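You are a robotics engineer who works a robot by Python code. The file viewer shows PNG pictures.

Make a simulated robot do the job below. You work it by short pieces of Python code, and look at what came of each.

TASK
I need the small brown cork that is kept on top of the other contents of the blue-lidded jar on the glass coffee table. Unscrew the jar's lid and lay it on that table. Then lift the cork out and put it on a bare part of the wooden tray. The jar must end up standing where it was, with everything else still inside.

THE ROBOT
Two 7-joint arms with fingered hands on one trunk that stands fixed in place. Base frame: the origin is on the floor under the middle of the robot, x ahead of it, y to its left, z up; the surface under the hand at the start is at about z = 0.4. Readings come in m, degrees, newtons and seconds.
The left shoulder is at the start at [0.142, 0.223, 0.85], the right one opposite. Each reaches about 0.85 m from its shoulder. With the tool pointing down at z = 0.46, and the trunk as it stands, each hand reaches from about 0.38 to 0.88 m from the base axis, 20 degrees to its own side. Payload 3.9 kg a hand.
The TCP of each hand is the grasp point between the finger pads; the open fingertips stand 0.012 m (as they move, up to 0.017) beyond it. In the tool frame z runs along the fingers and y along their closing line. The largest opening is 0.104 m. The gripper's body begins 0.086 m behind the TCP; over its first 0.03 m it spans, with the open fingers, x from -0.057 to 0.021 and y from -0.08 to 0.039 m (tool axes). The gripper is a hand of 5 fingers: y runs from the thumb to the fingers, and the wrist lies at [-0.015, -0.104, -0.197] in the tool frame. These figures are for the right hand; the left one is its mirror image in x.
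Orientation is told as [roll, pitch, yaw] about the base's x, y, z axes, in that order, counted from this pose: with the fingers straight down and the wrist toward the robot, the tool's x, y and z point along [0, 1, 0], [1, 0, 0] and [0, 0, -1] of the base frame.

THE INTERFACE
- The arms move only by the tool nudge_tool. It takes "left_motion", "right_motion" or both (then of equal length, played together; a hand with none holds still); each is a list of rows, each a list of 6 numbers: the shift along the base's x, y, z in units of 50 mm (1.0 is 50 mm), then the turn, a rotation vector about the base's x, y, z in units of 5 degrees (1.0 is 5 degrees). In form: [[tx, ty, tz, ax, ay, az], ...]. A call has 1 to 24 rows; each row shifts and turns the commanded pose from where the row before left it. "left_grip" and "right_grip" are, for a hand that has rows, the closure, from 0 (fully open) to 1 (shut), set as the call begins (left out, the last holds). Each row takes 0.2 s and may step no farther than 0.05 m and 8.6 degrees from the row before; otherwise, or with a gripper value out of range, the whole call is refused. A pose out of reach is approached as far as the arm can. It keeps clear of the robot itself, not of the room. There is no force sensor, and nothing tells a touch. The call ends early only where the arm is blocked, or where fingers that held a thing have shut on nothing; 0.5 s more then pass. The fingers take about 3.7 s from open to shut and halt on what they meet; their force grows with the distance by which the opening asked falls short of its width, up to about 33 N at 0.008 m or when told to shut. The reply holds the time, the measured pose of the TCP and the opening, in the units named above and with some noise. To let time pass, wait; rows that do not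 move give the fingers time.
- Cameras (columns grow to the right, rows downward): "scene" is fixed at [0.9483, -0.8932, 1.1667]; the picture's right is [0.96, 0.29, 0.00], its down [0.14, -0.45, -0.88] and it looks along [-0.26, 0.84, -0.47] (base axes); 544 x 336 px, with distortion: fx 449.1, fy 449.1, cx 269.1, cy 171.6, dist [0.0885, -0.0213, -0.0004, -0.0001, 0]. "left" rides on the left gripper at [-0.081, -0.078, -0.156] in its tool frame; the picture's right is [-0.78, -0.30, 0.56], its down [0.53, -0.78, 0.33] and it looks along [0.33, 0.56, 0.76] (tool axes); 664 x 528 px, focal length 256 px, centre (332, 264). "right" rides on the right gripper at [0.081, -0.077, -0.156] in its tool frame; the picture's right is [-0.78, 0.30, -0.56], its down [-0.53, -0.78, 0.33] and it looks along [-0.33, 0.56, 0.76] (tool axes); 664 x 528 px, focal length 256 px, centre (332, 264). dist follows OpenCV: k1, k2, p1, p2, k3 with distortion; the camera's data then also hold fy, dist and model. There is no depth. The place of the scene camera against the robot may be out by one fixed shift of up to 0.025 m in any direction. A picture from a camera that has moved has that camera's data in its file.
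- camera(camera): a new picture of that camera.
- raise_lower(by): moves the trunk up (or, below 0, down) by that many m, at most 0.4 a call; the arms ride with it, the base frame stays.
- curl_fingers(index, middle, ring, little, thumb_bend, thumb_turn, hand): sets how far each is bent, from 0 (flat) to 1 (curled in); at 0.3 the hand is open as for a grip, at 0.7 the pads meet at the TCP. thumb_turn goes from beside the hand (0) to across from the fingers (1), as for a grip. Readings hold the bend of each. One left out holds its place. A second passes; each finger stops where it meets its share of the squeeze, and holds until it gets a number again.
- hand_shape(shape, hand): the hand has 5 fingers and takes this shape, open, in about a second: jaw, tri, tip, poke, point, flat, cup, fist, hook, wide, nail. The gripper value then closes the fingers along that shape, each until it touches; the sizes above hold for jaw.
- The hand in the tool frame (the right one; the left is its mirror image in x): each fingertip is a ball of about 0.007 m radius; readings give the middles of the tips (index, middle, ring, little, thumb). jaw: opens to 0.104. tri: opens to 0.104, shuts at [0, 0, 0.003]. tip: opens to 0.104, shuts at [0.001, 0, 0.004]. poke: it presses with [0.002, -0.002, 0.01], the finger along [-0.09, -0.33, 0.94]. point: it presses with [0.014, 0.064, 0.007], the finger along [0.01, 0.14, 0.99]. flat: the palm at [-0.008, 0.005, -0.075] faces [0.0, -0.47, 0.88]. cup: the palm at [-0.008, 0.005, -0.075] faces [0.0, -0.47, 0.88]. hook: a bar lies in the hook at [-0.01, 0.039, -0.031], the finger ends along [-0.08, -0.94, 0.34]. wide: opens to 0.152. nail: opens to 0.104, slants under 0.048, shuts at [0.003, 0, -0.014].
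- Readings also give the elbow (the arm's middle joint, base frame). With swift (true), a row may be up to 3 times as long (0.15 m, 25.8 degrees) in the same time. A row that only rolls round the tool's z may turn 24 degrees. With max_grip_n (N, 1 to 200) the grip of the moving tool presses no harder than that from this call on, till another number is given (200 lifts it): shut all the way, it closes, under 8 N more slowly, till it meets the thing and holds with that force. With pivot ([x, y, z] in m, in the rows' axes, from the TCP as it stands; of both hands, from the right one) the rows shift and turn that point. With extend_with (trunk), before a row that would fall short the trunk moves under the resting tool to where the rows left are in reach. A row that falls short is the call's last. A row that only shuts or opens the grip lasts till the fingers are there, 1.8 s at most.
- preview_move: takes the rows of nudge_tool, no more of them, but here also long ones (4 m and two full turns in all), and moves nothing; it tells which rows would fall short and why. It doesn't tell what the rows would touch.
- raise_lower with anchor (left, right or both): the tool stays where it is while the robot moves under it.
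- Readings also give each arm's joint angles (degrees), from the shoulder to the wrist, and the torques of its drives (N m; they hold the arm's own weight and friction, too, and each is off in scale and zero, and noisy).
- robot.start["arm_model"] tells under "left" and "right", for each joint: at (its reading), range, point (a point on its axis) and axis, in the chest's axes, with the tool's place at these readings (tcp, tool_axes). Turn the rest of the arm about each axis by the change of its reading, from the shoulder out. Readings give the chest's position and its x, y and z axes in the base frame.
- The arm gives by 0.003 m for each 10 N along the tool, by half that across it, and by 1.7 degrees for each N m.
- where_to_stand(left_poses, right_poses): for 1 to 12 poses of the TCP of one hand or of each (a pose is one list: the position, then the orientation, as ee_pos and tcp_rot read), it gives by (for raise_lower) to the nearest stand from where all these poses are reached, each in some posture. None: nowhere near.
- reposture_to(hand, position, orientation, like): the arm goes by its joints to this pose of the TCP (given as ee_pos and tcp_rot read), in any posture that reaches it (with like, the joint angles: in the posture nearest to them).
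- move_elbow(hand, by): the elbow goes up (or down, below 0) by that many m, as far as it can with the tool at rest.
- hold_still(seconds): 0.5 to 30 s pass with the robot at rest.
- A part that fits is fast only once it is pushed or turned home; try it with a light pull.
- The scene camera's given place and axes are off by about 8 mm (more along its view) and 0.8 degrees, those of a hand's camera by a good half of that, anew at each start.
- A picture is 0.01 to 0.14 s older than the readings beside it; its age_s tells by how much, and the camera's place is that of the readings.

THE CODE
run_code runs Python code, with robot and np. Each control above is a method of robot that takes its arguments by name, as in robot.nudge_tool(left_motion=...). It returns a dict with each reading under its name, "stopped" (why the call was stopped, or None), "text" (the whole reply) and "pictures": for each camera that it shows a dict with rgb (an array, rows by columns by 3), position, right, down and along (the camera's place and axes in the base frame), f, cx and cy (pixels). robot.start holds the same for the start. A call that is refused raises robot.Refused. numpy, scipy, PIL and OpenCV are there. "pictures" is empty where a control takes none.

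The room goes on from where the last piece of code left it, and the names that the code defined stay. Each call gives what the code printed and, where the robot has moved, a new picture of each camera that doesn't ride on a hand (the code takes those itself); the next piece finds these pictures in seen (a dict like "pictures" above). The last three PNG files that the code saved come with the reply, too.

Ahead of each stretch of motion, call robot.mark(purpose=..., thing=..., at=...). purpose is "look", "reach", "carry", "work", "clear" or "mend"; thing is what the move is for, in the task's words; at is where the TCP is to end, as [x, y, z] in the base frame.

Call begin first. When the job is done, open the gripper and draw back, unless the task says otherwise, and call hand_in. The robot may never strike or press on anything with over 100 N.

Request:
begin()

```text
The code runs in /workdir/runs/start0.
clock: 0.0
left_ee_pos: [0.5353, 0.3257, 0.7806]
left_tcp_rot: [0.0, 0.1, 0.1]
left_gripper_width: 0.1038
left_shape: jaw
left_bend: [0.3, 0.3, 0.3, 0.3, 0.3, 0.97]
left_fingertips: [[-0.0058, 0.0584, 0.0032], [0.0116, 0.0586, 0.0042], [0.0282, 0.0602, -0.0002], [0.0433, 0.0561, -0.0193], [-0.0002, -0.0591, 0.002]]
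left_joint angles: [76.8, 53.3, -7.7, 124.3, 61.8, -114.0, 34.4]
left_joint torques: [12.82, 5.27, 4.74, 1.76, -0.42, 0.53, 0.0]
left_elbow: [0.3027, 0.4821, 0.7338]
right_ee_pos: [0.5898, -0.1268, 0.7838]
right_tcp_rot: [-0.1, 0.1, 0.1]
right_gripper_width: 0.1036
right_shape: jaw
right_bend: [0.3, 0.3, 0.3, 0.3, 0.3, 0.97]
right_fingertips: [[0.0063, 0.0579, 0.0029], [-0.011, 0.0592, 0.0039], [-0.0274, 0.0594, 0.0003], [-0.043, 0.0567, -0.0189], [0.0007, -0.0583, 0.0019]]
right_joint angles: [102.7, 29.9, -46.1, 115.6, 51.7, -114.8, 59.0]
right_joint torques: [22.36, 0.74, 6.41, 0.45, -0.83, 0.28, -0.07]
right_elbow: [0.4241, -0.3748, 0.7842]
trunk travel left (down, up): [-0.017, 0.375]
chest position: [0.1109, 0.0003, 0.8782]
chest axes: [[0.8794, -0.0004, -0.4761], [0.0, 1.0, -0.0009], [0.4761, 0.0008, 0.8794]]
at 0 s; pictures: scene
```

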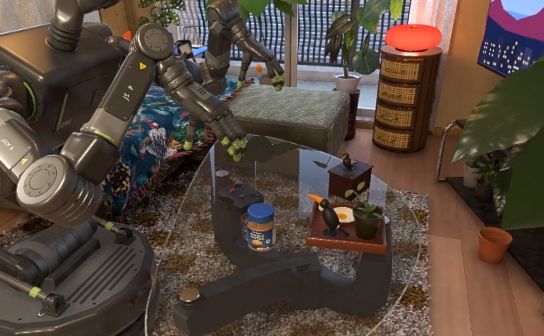

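```python
from PIL import Image
import cv2
print(robot.start.keys())
print(robot.start['arm_model'])
P={}
for c in ['scene','left','right']:
    r=robot.camera(camera=c)
    P[c]=r['pictures'][c]
    print({k:v for k,v in P[c].items() if k!='rgb'})
im=Image.fromarray(P['scene']['rgb']).crop((190,130,430,290)).resize((1440,960),Image.LANCZOS);im.save('s.png')
for c in ['left','right']:
    Image.fromarray(P[c]['rgb']).resize((1328,1056),Image.LANCZOS).save(c+'.png')
```

```text
dict_keys(['stopped', 'text', 'clock', 'left_ee_pos', 'left_tcp_rot', 'left_gripper_width', 'left_shape', 'left_bend', 'left_fingertips', 'left_joint angles', 'left_joint torques', 'left_elbow', 'right_ee_pos', 'right_tcp_rot', 'right_gripper_width', 'right_shape', 'right_bend', 'right_fingertips', 'right_joint angles', 'right_joint torques', 'right_elbow', 'trunk travel left (down, up)', 'chest position', 'chest axes', 'pictures', 'arm_model'])
{'left': {'at': [76.83, 53.29, -7.65, 124.25, 61.76, -113.97, 34.41], 'range': [[-66.0, 170.0], [-23.0, 147.0], [-147.0, 147.0], [2.0, 144.0], [-164.0, 164.0], [-115.0, 115.0], [-172.0, 172.0]], 'point': [[0.0415, 0.1528, -0.0102], [0.0415, 0.2223, -0.0101], [0.0987, 0.3011, -0.0232], [0.2387, 0.4835, -0.0349], [0.2464, 0.4457, 0.0561], [0.2344, 0.3393, 0.2316], [0.2845, 0.3393, 0.2089]], 'axis': [[0.0004, -1.0, -0.0008], [0.2238, -0.0007, 0.9746], [-0.5822, -0.802, 0.1332], [0.7448, -0.5919, -0.3081], [0.0583, 0.5177, -0.8536], [-0.2331, -0.8243, -0.5159], [-0.9107, -0.001, 0.4131]], 'slides': [False, False, False, False, False, False, False], 'tcp': [0.4205, 0.3245, 0.1084], 'tool_axes': [[-0.0005, 1.0, 0.0014], [0.878, -0.0003, 0.4787], [0.4787, 0.0015, -0.878]]}, 'right': {'at': [102.73, 29.91, -46.1, 115.56, 51.7, -114.77, 59.02], 'range': [[-66.0, 170.0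], [-23.0, 147.0], [-147.0, 147.0], [2.0, 144.0], [-164.0, 164.0], [-115.0, 115.0], [-172.0, 172.0]], 'point': [[0.0416, -0.1543, -0.0104], [0.0416, -0.2238, -0.0105], [0.1247, -0.2728, 0.0086], [0.3223, -0.3746, 0.0683], [0.3209, -0.3029, 0.1363], [0.282, -0.1429, 0.2594], [0.3321, -0.1428, 0.2367]], 'axis': [[0.0004, -1.0, -0.0008], [0.2244, 0.0008, -0.9745], [0.8449, -0.4985, 0.1941], [-0.4984, -0.6017, 0.6242], [-0.1892, 0.7781, 0.599], [0.3551, -0.5145, 0.7805], [0.9105, 0.0012, -0.4135]], 'slides': [False, False, False, False, False, False, False], 'tcp': [0.4681, -0.1277, 0.1362], 'tool_axes': [[-0.0012, 1.0, 0.0002], [0.8782, 0.0009, 0.4783], [0.4783, 0.0008, -0.8782]]}}
{'position': array([ 0.9483, -0.8932,  1.1667]), 'right': array([0.9568, 0.2907, 0.    ]), 'down': array([ 0.137 , -0.4507, -0.8821]), 'along': array([-0.2565,  0.844 , -0.4711]), 'f': 449.1, 'cx': 269.1, 'cy': 171.6, 'fy': 449.1, 'dist': array([ 0.0885, -0.0213, -0.0004, -0.0001,  0.    ]), 'model': 'radial', 'age_s': 0.096}
{'position': array([0.4601, 0.2452, 0.9358]), 'right': array([-0.2965, -0.7767, -0.5557]), 'down': array([-0.7772,  0.5344, -0.3322]), 'along': array([ 0.555 ,  0.3334, -0.7621]), 'f': 256.3, 'cx': 332.0, 'cy': 264.0, 'age_s': 0.033}
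{'position': array([ 0.5125, -0.0443,  0.9385]), 'right': array([ 0.2972, -0.7752,  0.5574]), 'down': array([-0.7773, -0.5355, -0.3302]), 'along': array([ 0.5545, -0.3352, -0.7618]), 'f': 256.3, 'cx': 332.0, 'cy': 264.0, 'age_s': 0.039}
at 0 s; pictures: s.png, left.png, right.png
```

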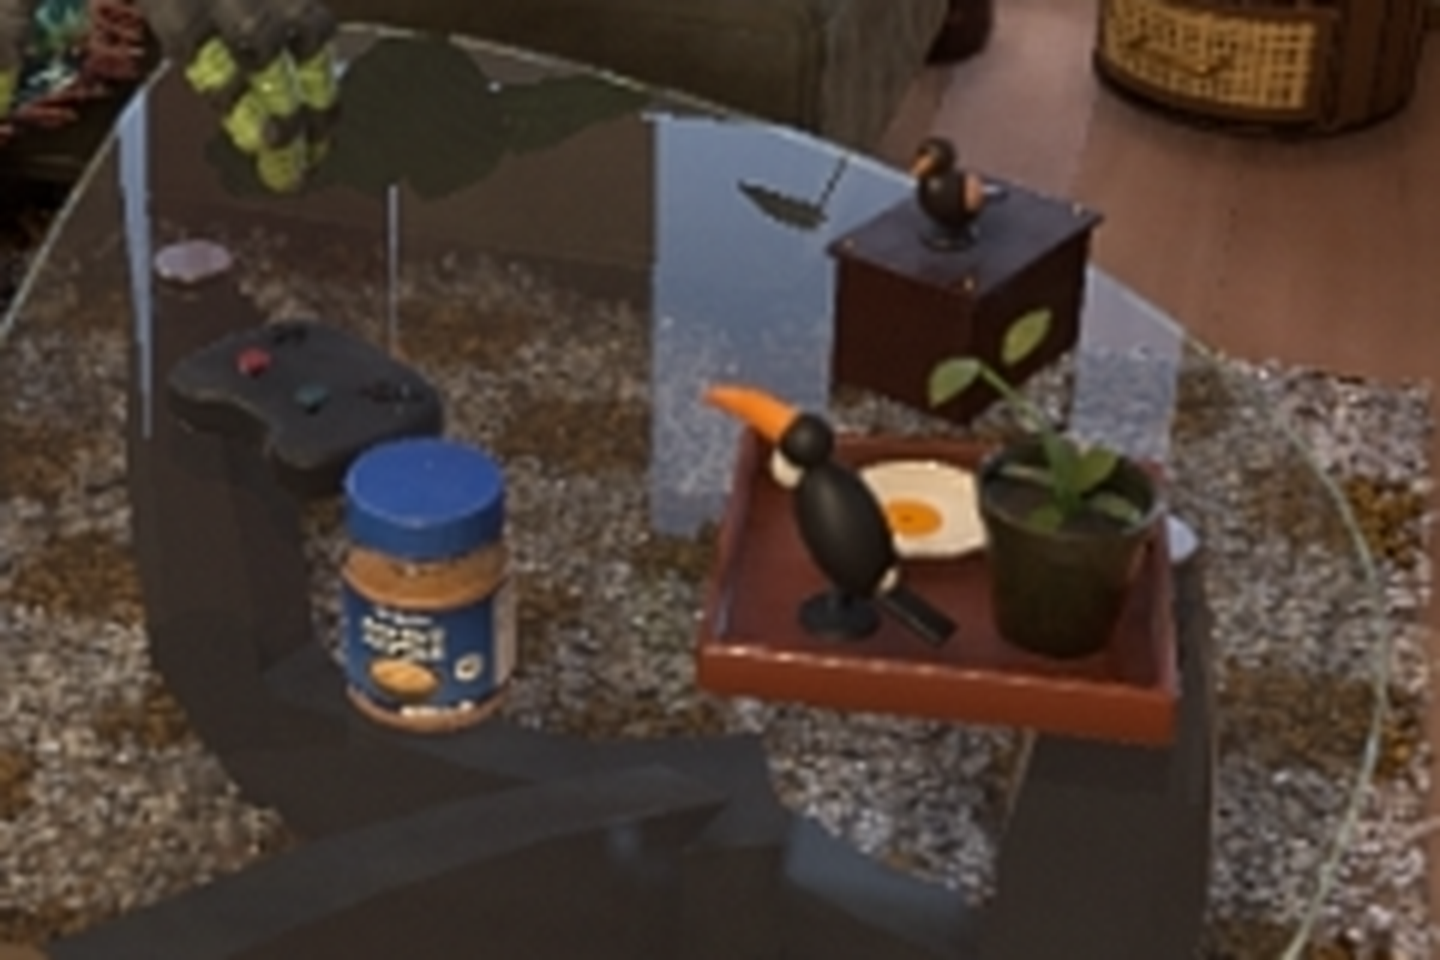

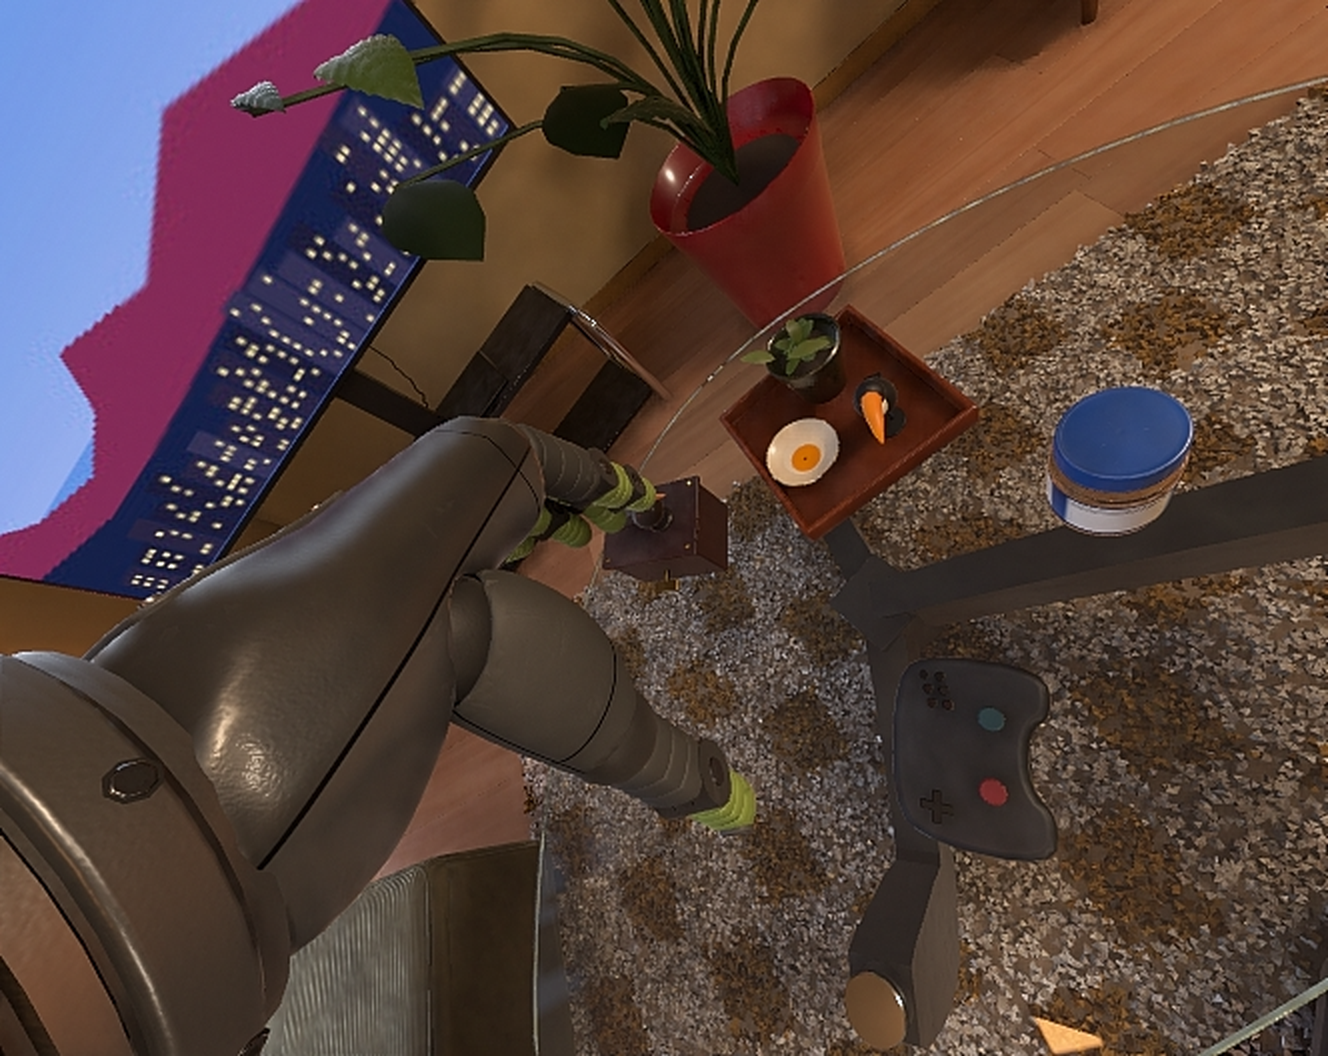

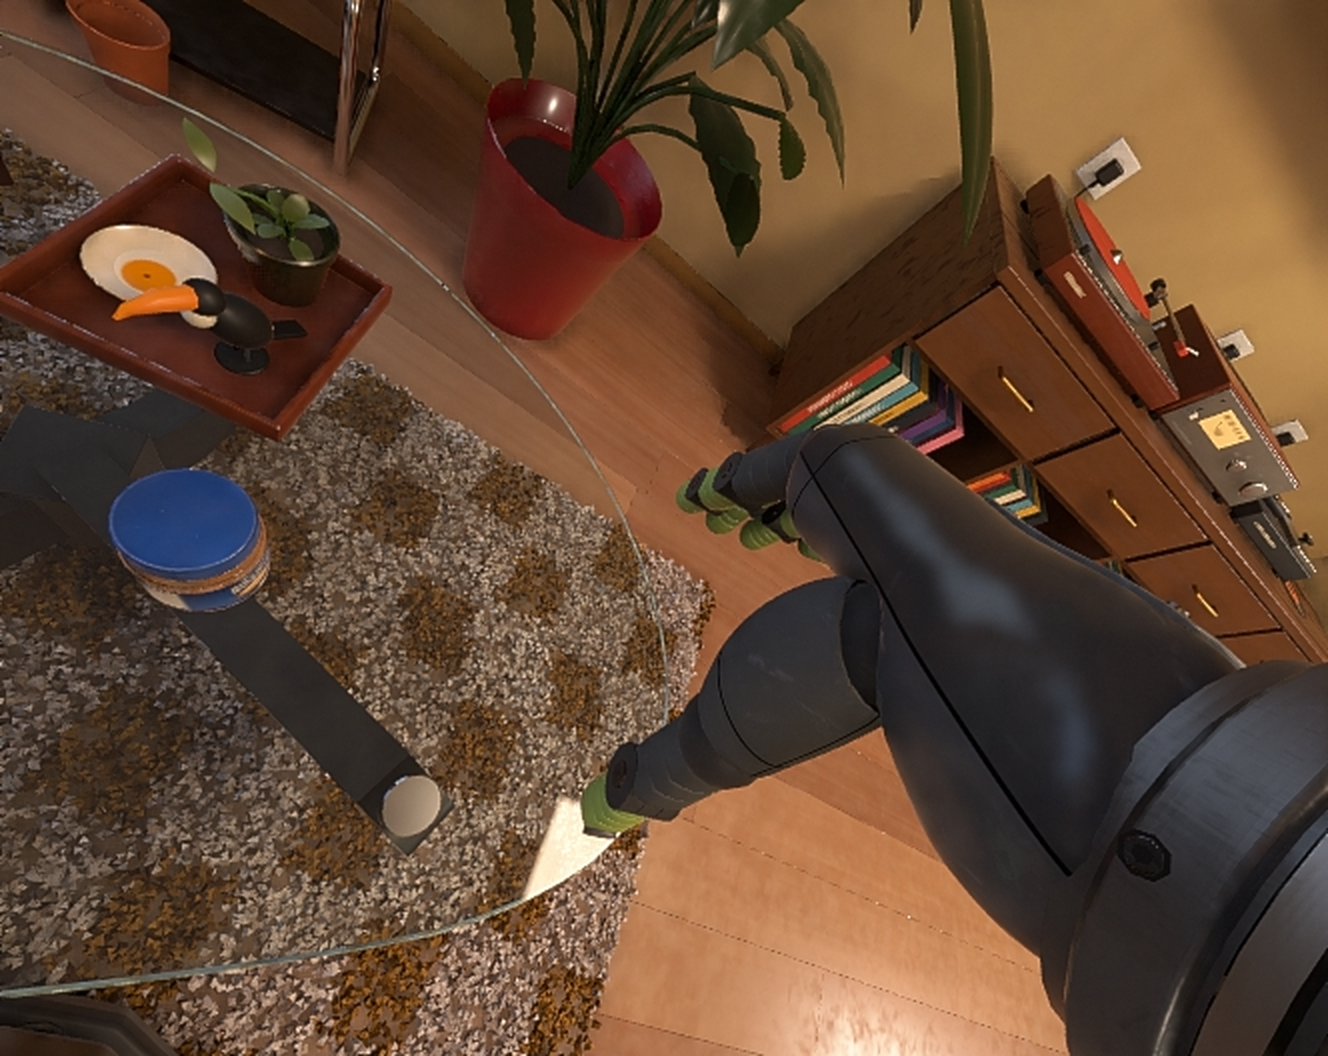

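```python
from scipy.spatial.transform import Rotation as Rot
from scipy.optimize import least_squares
np.set_printoptions(precision=4,suppress=True,linewidth=150)
def ray(p,u,v):
    if 'dist' in p:
        K=np.array([[p['f'],0,p['cx']],[0,p['fy'],p['cy']],[0,0,1]])
        x,y=cv2.undistortPoints(np.array([[[u,v]]],float),K,np.array(p['dist']))[0,0]
    else: x,y=(u-p['cx'])/p['f'],(v-p['cy'])/p['f']
    d=p['along']+x*p['right']+y*p['down'];return d/np.linalg.norm(d)
def proj(p,X):
    X=np.atleast_2d(X)-p['position']
    c=np.stack([X@p['right'],X@p['down'],X@p['along']],1)
    K=np.array([[p['f'],0,p['cx']],[0,p.get('fy',p['f']),p['cy']],[0,0,1]])
    return cv2.projectPoints(c,np.zeros(3),np.zeros(3),K,np.array(p.get('dist',np.zeros(5)),float))[0][:,0]
def tri(obs):
    A=np.zeros((3,3));b=np.zeros(3)
    for p,u,v in obs:
        d=ray(p,u,v);M=np.eye(3)-np.outer(d,d);A+=M;b+=M@p['position']
    X=np.linalg.solve(A,b)
    return X,[np.round(proj(p,X)[0]-[u,v],1) for p,u,v in obs]
def onz(p,u,v,z):
    d=ray(p,u,v);return p['position']+d*(z-p['position'][2])/d[2]
def crop(p,box,s,name,pts=None):
    im=Image.fromarray(p['rgb']).crop(box).resize(((box[2]-box[0])*s,(box[3]-box[1])*s),Image.BICUBIC)
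    a=np.array(im)
    if pts is not None:
        for u,v in pts:
            cv2.circle(a,(int((u+.5-box[0])*s),int((v+.5-box[1])*s)),2,(0,255,0),-1)
    Image.fromarray(a).save(name)
S,L,R=P['scene'],P['left'],P['right']
s=lambda x,y:(S,190+x/6-.5,130+y/6-.5)
l=lambda x,y:(L,x/2-.5,y/2-.5)
rr=lambda x,y:(R,x/2-.5,y/2-.5)
print('lid',tri([s(425,478),l(1124,435),rr(183,522)]))
print('lid LR',tri([l(1124,435),rr(183,522)]))
print('tray near-right',tri([s(698,648),l(978,410),rr(278,432)]))
print('tray far-right',tri([s(1175,695),l(846,307),rr(390,288)]))
print('tray far-left',tri([s(1163,462),l(723,415),rr(178,156)]))
print('tray near-left',tri([s(745,430),l(812,536)]))
print('disc',tri([s(192,260),l(875,1010)]))
print('disc2',tri([(S,189,294),rr(411,806)]))
print('red button',tri([s(252,360),l(993,792)]))
print('beak',tri([s(706,397),l(882,443),rr(113,318)]))
print('bird base',tri([s(840,615),rr(241,355)]))
crop(S,(230,190,295,265),12,'s.png');crop(L,(500,175,620,285),8,'left.png');crop(R,(35,215,155,325),8,'right.png')
```

```text
lid (array([0.6169, 0.0864, 0.5018]), [array([-3.1, -1. ]), array([-6.1,  3.1]), array([ 9.1, -1.7])])
lid LR (array([0.6071, 0.0864, 0.5225]), [array([1.3, 0.9]), array([ 0.8, -1.4])])
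tray near-right (array([0.7431, 0.1159, 0.4115]), [array([-2.1, -0.5]), array([-2.8,  2.2]), array([ 5.2, -0.5])])
tray far-right (array([0.9588, 0.1417, 0.4153]), [array([-1.4, -0.7]), array([-1.5,  2.7]), array([4.3, 0.3])])
tray far-left (array([0.9376, 0.3407, 0.4149]), [array([-1.7, -0.8]), array([-1.8,  2.7]), array([8.3, 2.1])])
tray near-left (array([0.7265, 0.3144, 0.4063]), [array([-1.1,  0.6]), array([-1.4, -0.9])])
disc (array([0.3385, 0.4729, 0.3688]), [array([-2.1, -0. ]), array([-3.6, -5.1])])
disc2 (array([ 0.512 , -0.1519,  0.3806]), [array([-2.5,  0.1]), array([ 0.4, -3.8])])
red button (array([0.4522, 0.2921, 0.4167]), [array([-1.9,  0.1]), array([-3.8, -3.2])])
beak (array([0.7223, 0.2117, 0.4906]), [array([-2. , -0.9]), array([-2.6,  3.1]), array([10. ,  0.5])])
bird base (array([0.8011, 0.2015, 0.3811]), [array([-0.4,  0.3]), array([ 0. , -0.7])])
at 0 s; pictures: s.png, left.png, right.png
```

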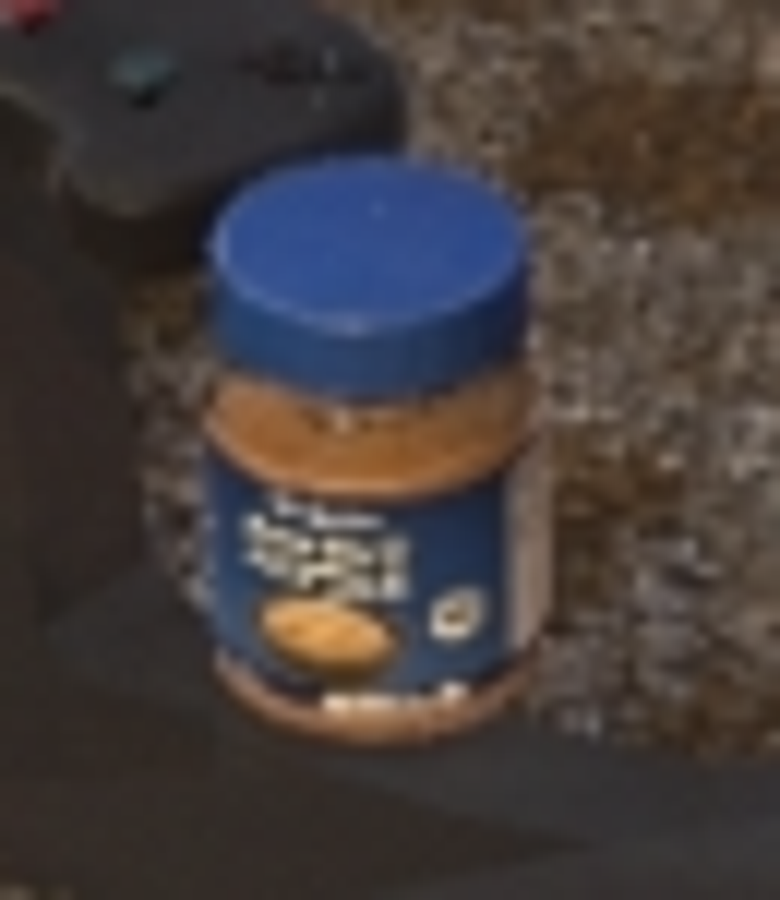

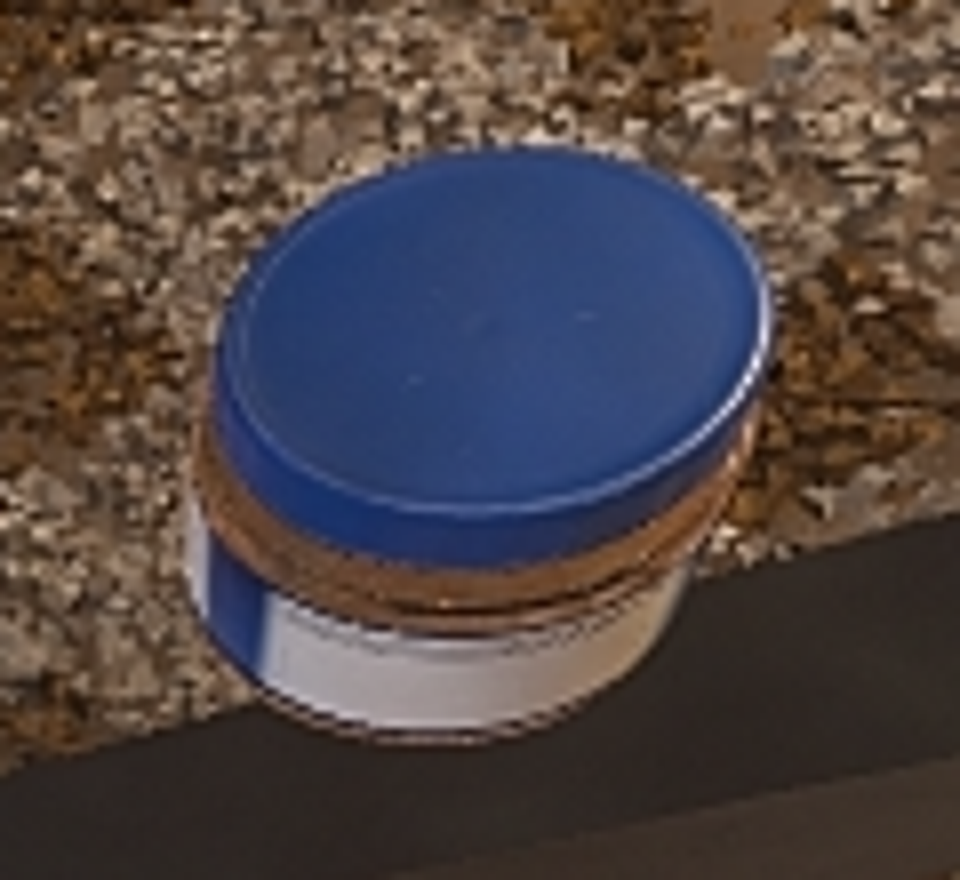

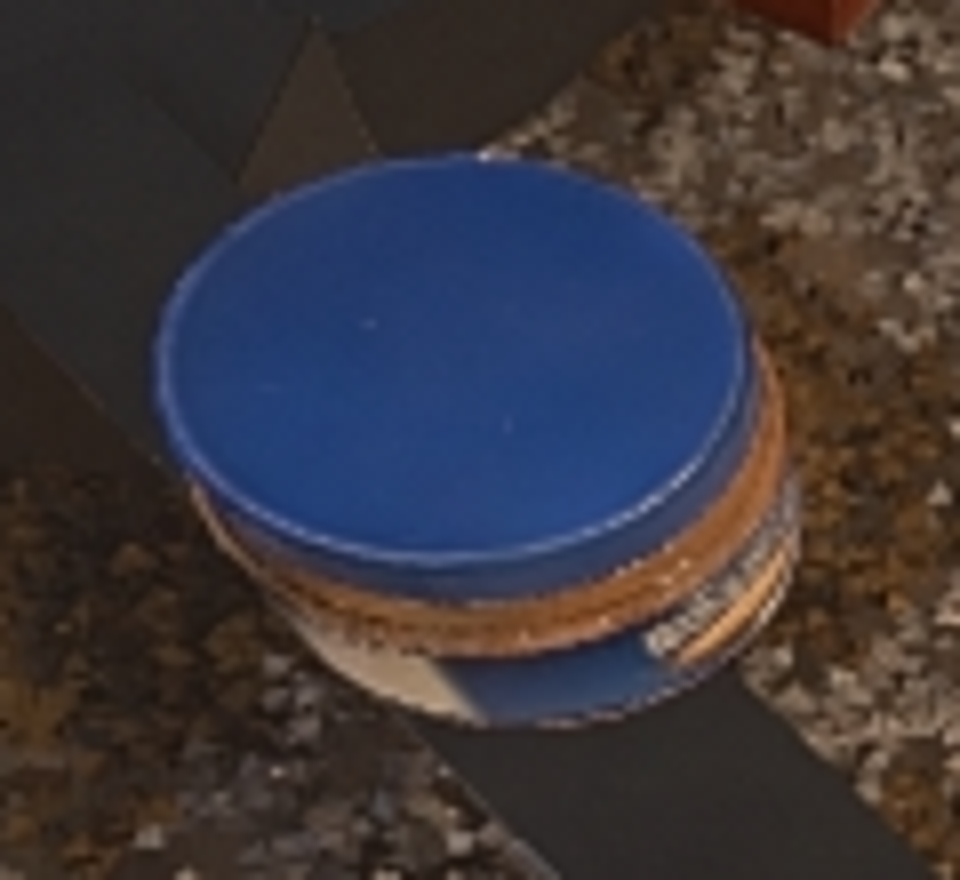

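```python
B0=np.array([[0,1,0],[1,0,0],[0,0,-1.]]).T
def Rtool(rpy): return Rot.from_euler('xyz',rpy,degrees=True).as_matrix()@B0
def rpy_of(Rm): return Rot.from_matrix(Rm@B0.T).as_euler('xyz',degrees=True)
def tips(r,h): return np.array(r[h+'_ee_pos'])+np.array(r[h+'_fingertips'])@Rtool(r[h+'_tcp_rot']).T
st=robot.start
crop(S,(200,55,300,175),9,'s.png',proj(S,np.vstack([tips(st,'left'),tips(st,'right')])))
crop(L,(240,210,400,430),5,'left.png',proj(L,tips(st,'left')))
crop(R,(270,210,430,430),5,'right.png',proj(R,tips(st,'right')))
```

```text
at 0 s; pictures: s.png, left.png, right.png
```

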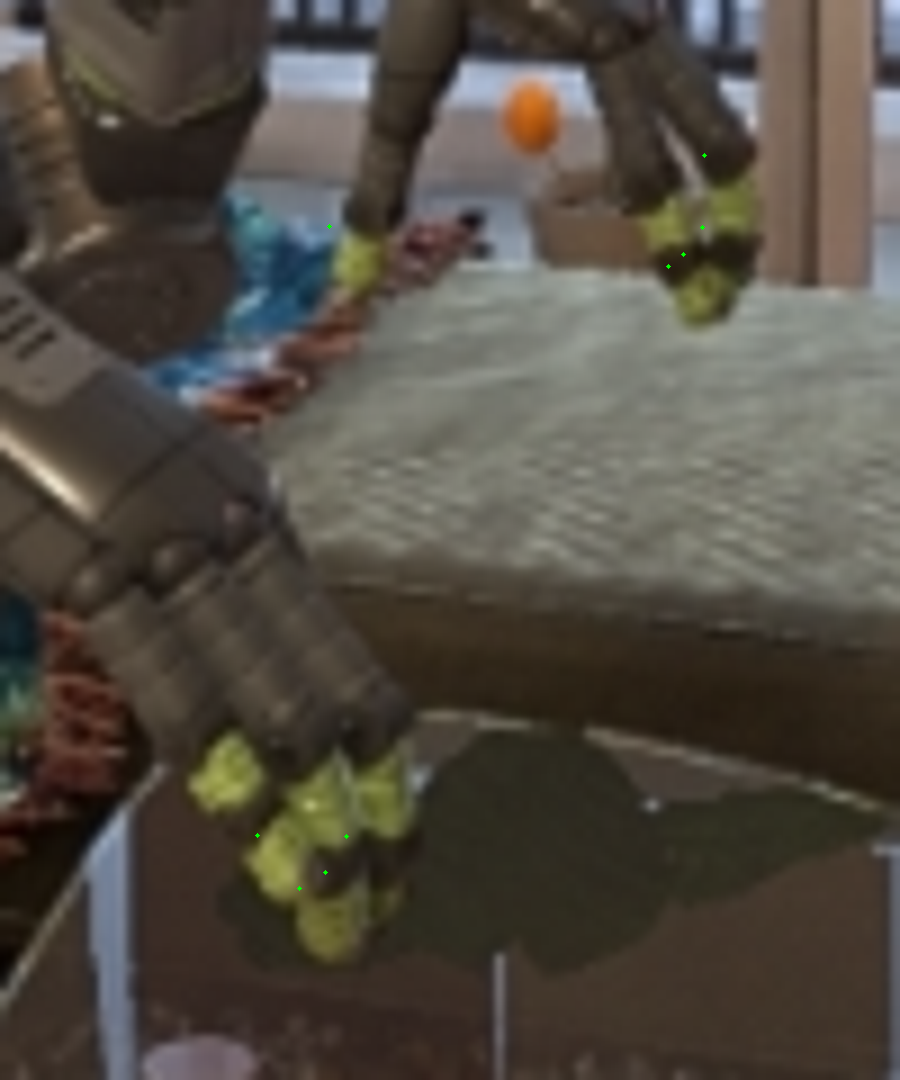

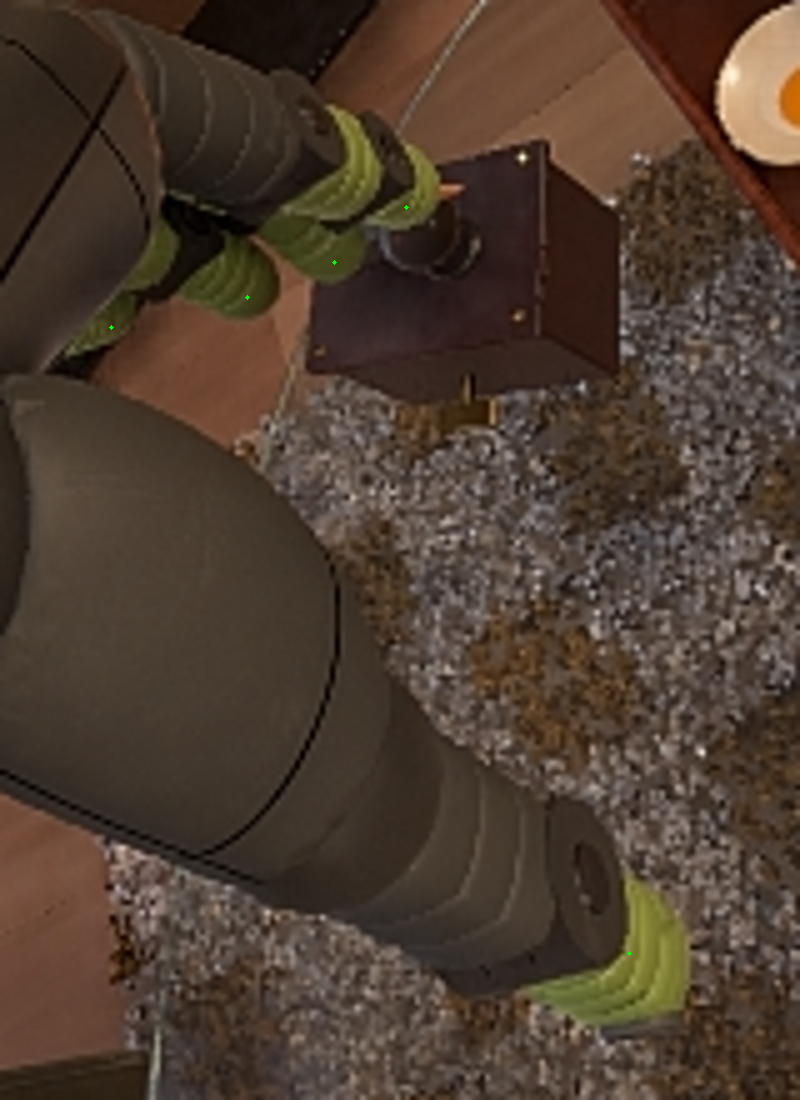

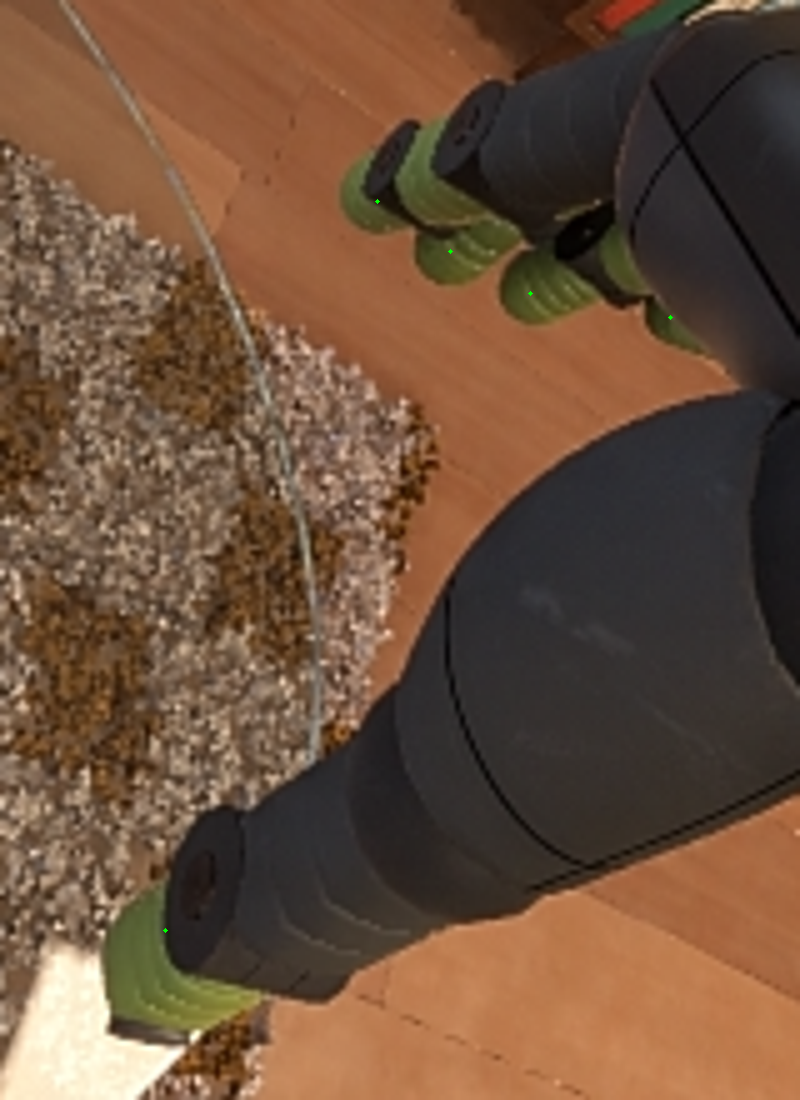

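```python
def adj(p,d):
    # d: shift and rotation in camera's own axes
    C=np.stack([p['right'],p['down'],p['along']],1)
    C2=C@Rot.from_rotvec(d[3:]).as_matrix()
    q=dict(p);q['position']=p['position']+C@d[:3];q['right'],q['down'],q['along']=C2.T
    return q
def cp(box,sc,pts): return np.array([[box[0]+x/sc-.5,box[1]+y/sc-.5] for x,y in pts])
tl,tr_=tips(st,'left'),tips(st,'right')
ctrl=[('scene',tl[4],cp((200,55),9,[(358,266)])[0]),('scene',tl[0],cp((200,55),9,[(699,302)])[0]),('scene',tr_[2],cp((200,55),9,[(330,930)])[0]),('scene',tr_[3],cp((200,55),9,[(287,876)])[0])]
for i,xy in [(0,(405,197)),(1,(333,252)),(2,(246,287))]: ctrl.append(('left',tl[i],cp((240,210),5,[xy])[0]))
for i,xy in [(0,(375,200)),(1,(447,253)),(2,(531,291))]: ctrl.append(('right',tr_[i],cp((270,210),5,[xy])[0]))
s2=lambda x,y:('scene',190+x/6-.5,130+y/6-.5)
l2=lambda x,y:('left',x/2-.5,y/2-.5)
r2=lambda x,y:('right',x/2-.5,y/2-.5)
pts={'tNR':[s2(698,648),l2(978,410),r2(278,432)],'tFR':[s2(1175,695),l2(846,307),r2(390,288)],'tFL':[s2(1163,462),l2(723,415),r2(178,156)],'tNL':[s2(745,430),l2(812,536)],
'disc':[s2(192,260),l2(875,1010)],'disc2':[('scene',189,294),r2(411,806)],'red':[s2(252,360),l2(993,792)],'teal':[s2(312,397),l2(991,718)],'beak':[s2(706,397),l2(882,443),r2(113,318)],'yolk':[s2(908,519),l2(805,458),r2(147,275)]}
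rim={'scene':cp((230,190),12,[(210,245),(260,180),(370,155),(480,183),(528,240),(470,308),(350,330),(260,305)]),
'left':cp((500,175),8,[(222,350),(300,220),(400,165),(530,145),(660,172),(740,235),(772,315),(720,410),(620,482),(480,515),(350,490),(260,430)]),
'right':cp((35,215),8,[(155,370),(200,255),(310,180),(470,152),(600,178),(700,250),(750,360),(700,460),(590,530),(440,562),(300,538),(200,470)])}
names=list(pts);ci={'scene':0,'left':1,'right':2}
X0=np.concatenate([np.zeros(18),[.607,.086,.52,.036]]+[tri([(P[c],u,v) for c,u,v in pts[n]])[0] for n in names])
def res(x):
    Q={c:adj(P[c],x[6*i:6*i+6]) for c,i in ci.items()}
    o=[x[0:3]/.015,x[3:6]/np.radians(.6),x[6:9]/.003,x[9:12]/np.radians(.35),x[12:15]/.003,x[15:18]/np.radians(.35)]
    for c,X,uv in ctrl:o.append((proj(Q[c],X)[0]-uv)/(.7 if c=='scene' else 1.2))
    for k,n in enumerate(names):
        for c,u,v in pts[n]:o.append((proj(Q[c],x[22+3*k:25+3*k])[0]-[u,v])/.8)
    for c in rim:
        o.append([(np.linalg.norm(onz(Q[c],u,v,x[20])[:2]-x[18:20])-x[21])/.0012 for u,v in rim[c]])
    return np.concatenate(o)
so=least_squares(res,X0,x_scale=.01);x=so.x
print(so.cost,len(so.fun));print(x[:18].reshape(3,6));print('lid',x[18:22], np.sqrt(np.diag(np.linalg.inv(so.jac.T@so.jac)))[18:22])
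for k,n in enumerate(names):print(n,x[22+3*k:25+3*k])
D={c:x[6*i:6*i+6].copy() for c,i in ci.items()}
Q={c:adj(P[c],D[c]) for c in P}
J=x[18:20].copy();ZL=x[20];RL=x[21]
def circ(c,r,z,n=40):
    a=np.linspace(0,2*np.pi,n,endpoint=False);return np.stack([c[0]+r*np.cos(a),c[1]+r*np.sin(a),z+0*a],1)
M=np.vstack([circ(J,RL,ZL),circ(J,RL,ZL-.022),circ(J,.039,ZL-.045),circ(J,.037,.40)])
crop(S,(230,190,295,265),12,'s.png',proj(Q['scene'],M));crop(L,(500,175,620,285),8,'left.png',proj(Q['left'],M));crop(R,(35,215,155,325),8,'right.png',proj(Q['right'],M))
```

```text
10.857177058161465 120
[[ 0.0007 -0.0021  0.0111  0.0082 -0.0093  0.0043]
 [ 0.0002  0.0015  0.002  -0.0018 -0.0012  0.0023]
 [-0.0004  0.0002  0.0029  0.0009  0.0056  0.0047]]
lid [0.6144 0.0863 0.5126 0.0352] [0.0014 0.0013 0.0023 0.0003]
tNR [0.7357 0.1151 0.4236]
tFR [0.9464 0.1402 0.4276]
tFL [0.9241 0.3342 0.4296]
tNL [0.7135 0.3133 0.4223]
disc [0.3361 0.4634 0.3921]
disc2 [ 0.5105 -0.1516  0.4002]
red [0.4463 0.2908 0.4344]
teal [0.4915 0.2626 0.4347]
beak [0.7145 0.2088 0.5024]
yolk [0.8082 0.2762 0.4104]
at 0 s; pictures: s.png, left.png, right.png
```

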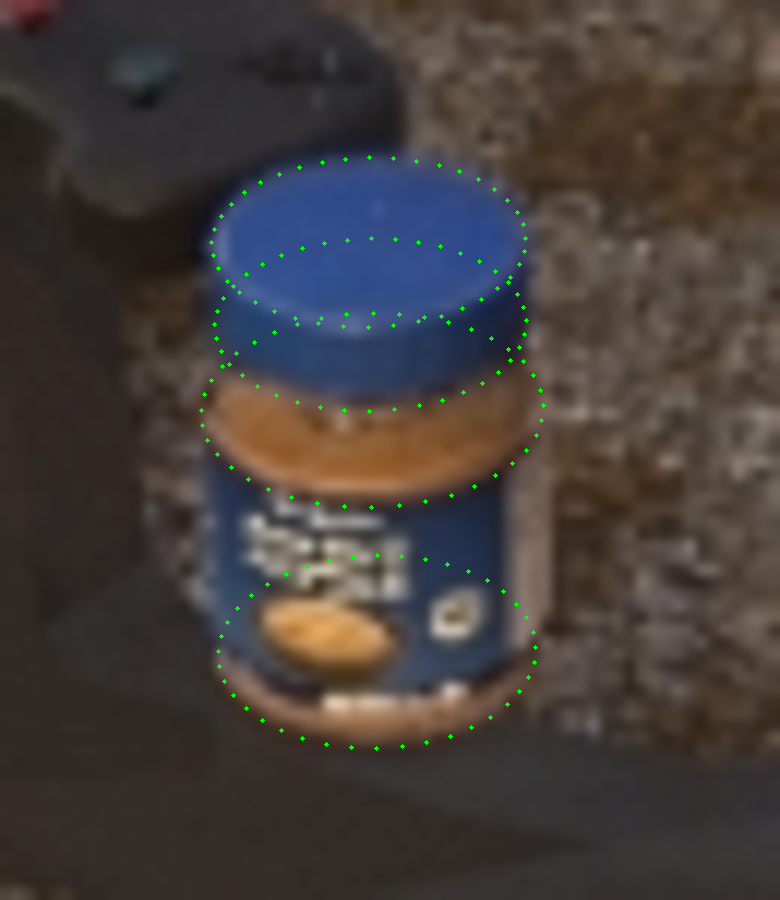

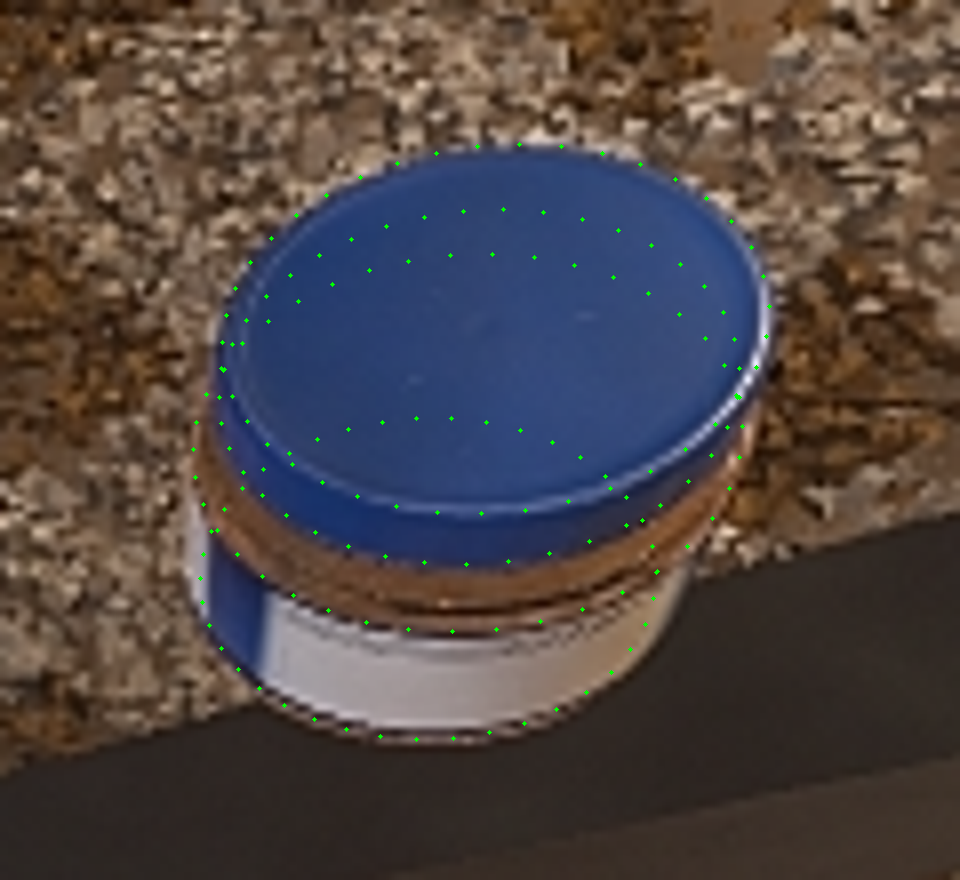

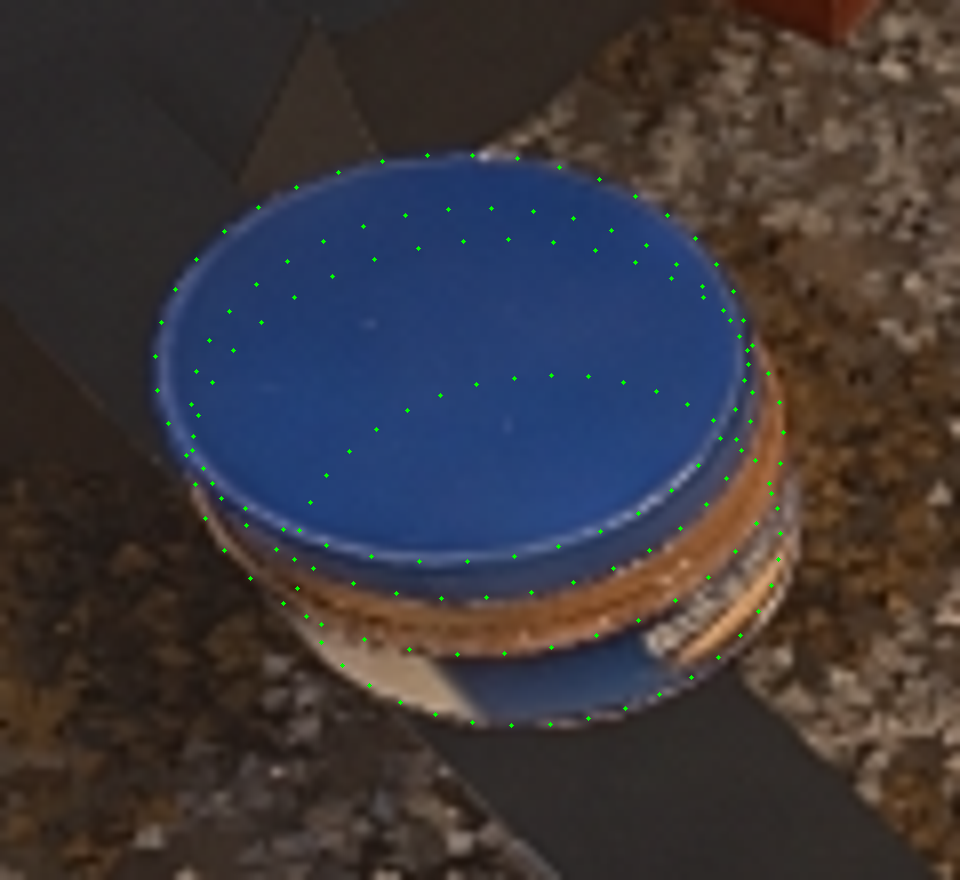

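```python
AM=st['arm_model']
def fk(h,q,r=st):
    m=AM[h];Rm=np.eye(3);t=np.zeros(3);ps=[]
    for i in range(7):
        p=np.array(m['point'][i]);a=np.array(m['axis'][i]);a=a/np.linalg.norm(a)
        ps.append(Rm@p+t)
        Ri=Rot.from_rotvec(a*np.radians(q[i]-m['at'][i])).as_matrix()
        t=t+Rm@(p-Ri@p);Rm=Rm@Ri
    C=np.array(r['chest axes']).T;c=np.array(r['chest position'])
    return c+C@(Rm@np.array(m['tcp'])+t),C@Rm@np.array(m['tool_axes']).T,c+np.array(ps)@C.T
for h in ['left','right']:print(fk(h,st[h+'_joint angles']))
def ik(h,p,Rm,q0,r=st,w=.002):
    rg=np.array(AM[h]['range']);q0=np.clip(q0,rg[:,0]+1.1,rg[:,1]-1.1)
    def f(q):
        a,b,_=fk(h,q,r)
        return np.concatenate([(a-p)*1000,np.degrees(Rot.from_matrix(b@Rm.T).as_rotvec())*3,w*(q-q0),.05*((q-rg.mean(1))/(np.ptp(rg,axis=1)/2))**6])
    s_=least_squares(f,q0,bounds=(rg[:,0]+1,rg[:,1]-1),max_nfev=60)
    return s_.x,np.linalg.norm(s_.fun[:6])
def row(p0,R0,p1,R1): return list((np.array(p1)-p0)/.05)+list(np.degrees(Rot.from_matrix(R1@R0.T).as_rotvec())/5)
pl=np.array(st['left_ee_pos']);Rl=Rtool(st['left_tcp_rot'])
pg=np.array([J[0],J[1],.505])
for y0 in [-60,-90,-120,-150]:
    rows=[row(pl,Rl,pg+[0,0,.06],Rtool([0,0,y0])),[0,0,-1.2,0,0,0]]+[[0,0,0,0,0,3]]*22
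    print(y0,robot.preview_move(left_motion=rows)['text'])
```

```text
(array([0.532 , 0.3245, 0.7726]), array([[ 0.0015,  1.    ,  0.0015],
       [ 1.    , -0.0015,  0.0016],
       [ 0.0016,  0.0015, -1.    ]]), array([[0.1425, 0.1531, 0.8493],
       [0.1426, 0.2226, 0.8494],
       [0.1866, 0.3014, 0.8105],
       [0.3041, 0.4837, 0.7334],
       [0.3542, 0.4459, 0.8097],
       [0.4273, 0.3394, 0.9697],
       [0.4605, 0.3394, 0.9258]]))
(array([ 0.5872, -0.1274,  0.775 ]), array([[-0.0017,  1.    ,  0.0021],
       [ 1.    ,  0.0017, -0.0007],
       [-0.0008,  0.0021, -1.    ]]), array([[ 0.1425, -0.154 ,  0.8494],
       [ 0.1425, -0.2235,  0.8494],
       [ 0.2247, -0.2725,  0.8266],
       [ 0.4268, -0.3743,  0.785 ],
       [ 0.4579, -0.3025,  0.8454],
       [ 0.4822, -0.1424,  0.972 ],
       [ 0.5155, -0.1423,  0.9282]]))
-60 left hand would fall short: row 15, 16, 17, 18, 19, 20, 21, 22, 23, 24 (row 15: joint 6, 7 at its end (1 is at the shoulder); short by 0.002 m and 15.0 degrees; another posture of the arm reaches the last pose; with extend_with the robot looks for a place from which the rows are in reach)
left fingertips at the last pose, as now bent (base frame): [[0.607, 0.028, 0.502], [0.624, 0.027, 0.501], [0.641, 0.026, 0.505], [0.656, 0.029, 0.524], [0.613, 0.145, 0.503]]
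-90 left hand would fall short: row 17, 18, 19, 20, 21, 22, 23, 24 (row 17: joint 6, 7 at its end (1 is at the shoulder); short by 0.001 m and 15.0 degrees; another posture of the arm reaches the last pose; with extend_with the robot looks for a place from which the rows are in reach)
left fingertips at the last pose, as now bent (base frame): [[0.579, 0.039, 0.502], [0.593, 0.029, 0.501], [0.607, 0.02, 0.505], [0.622, 0.015, 0.524], [0.643, 0.137, 0.503]]
-120 left hand would fall short: row 19, 20, 21, 22, 23, 24 (row 19: joint 6, 7 at its end (1 is at the shoulder); short by 0.001 m and 15.0 degrees; another posture of the arm reaches the last pose; with extend_with the robot looks for a place from which the rows are in reach)
left fingertips at the last pose, as now bent (base frame): [[0.56, 0.062, 0.502], [0.567, 0.047, 0.501], [0.575, 0.032, 0.505], [0.585, 0.02, 0.524], [0.664, 0.115, 0.503]]
-150 left hand would fall short: row 21, 22, 23, 24 (row 21: joint 6, 7 at its end (1 is at the shoulder); short by 0.001 m and 15.0 degrees; another posture of the arm reaches the last pose; with extend_with the robot looks for a place from which the rows are in reach)
left fingertips at the last pose, as now bent (base frame): [[0.555, 0.092, 0.502], [0.554, 0.075, 0.501], [0.553, 0.058, 0.505], [0.556, 0.043, 0.524], [0.672, 0.086, 0.503]]
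at 0 s; pictures: scene
```

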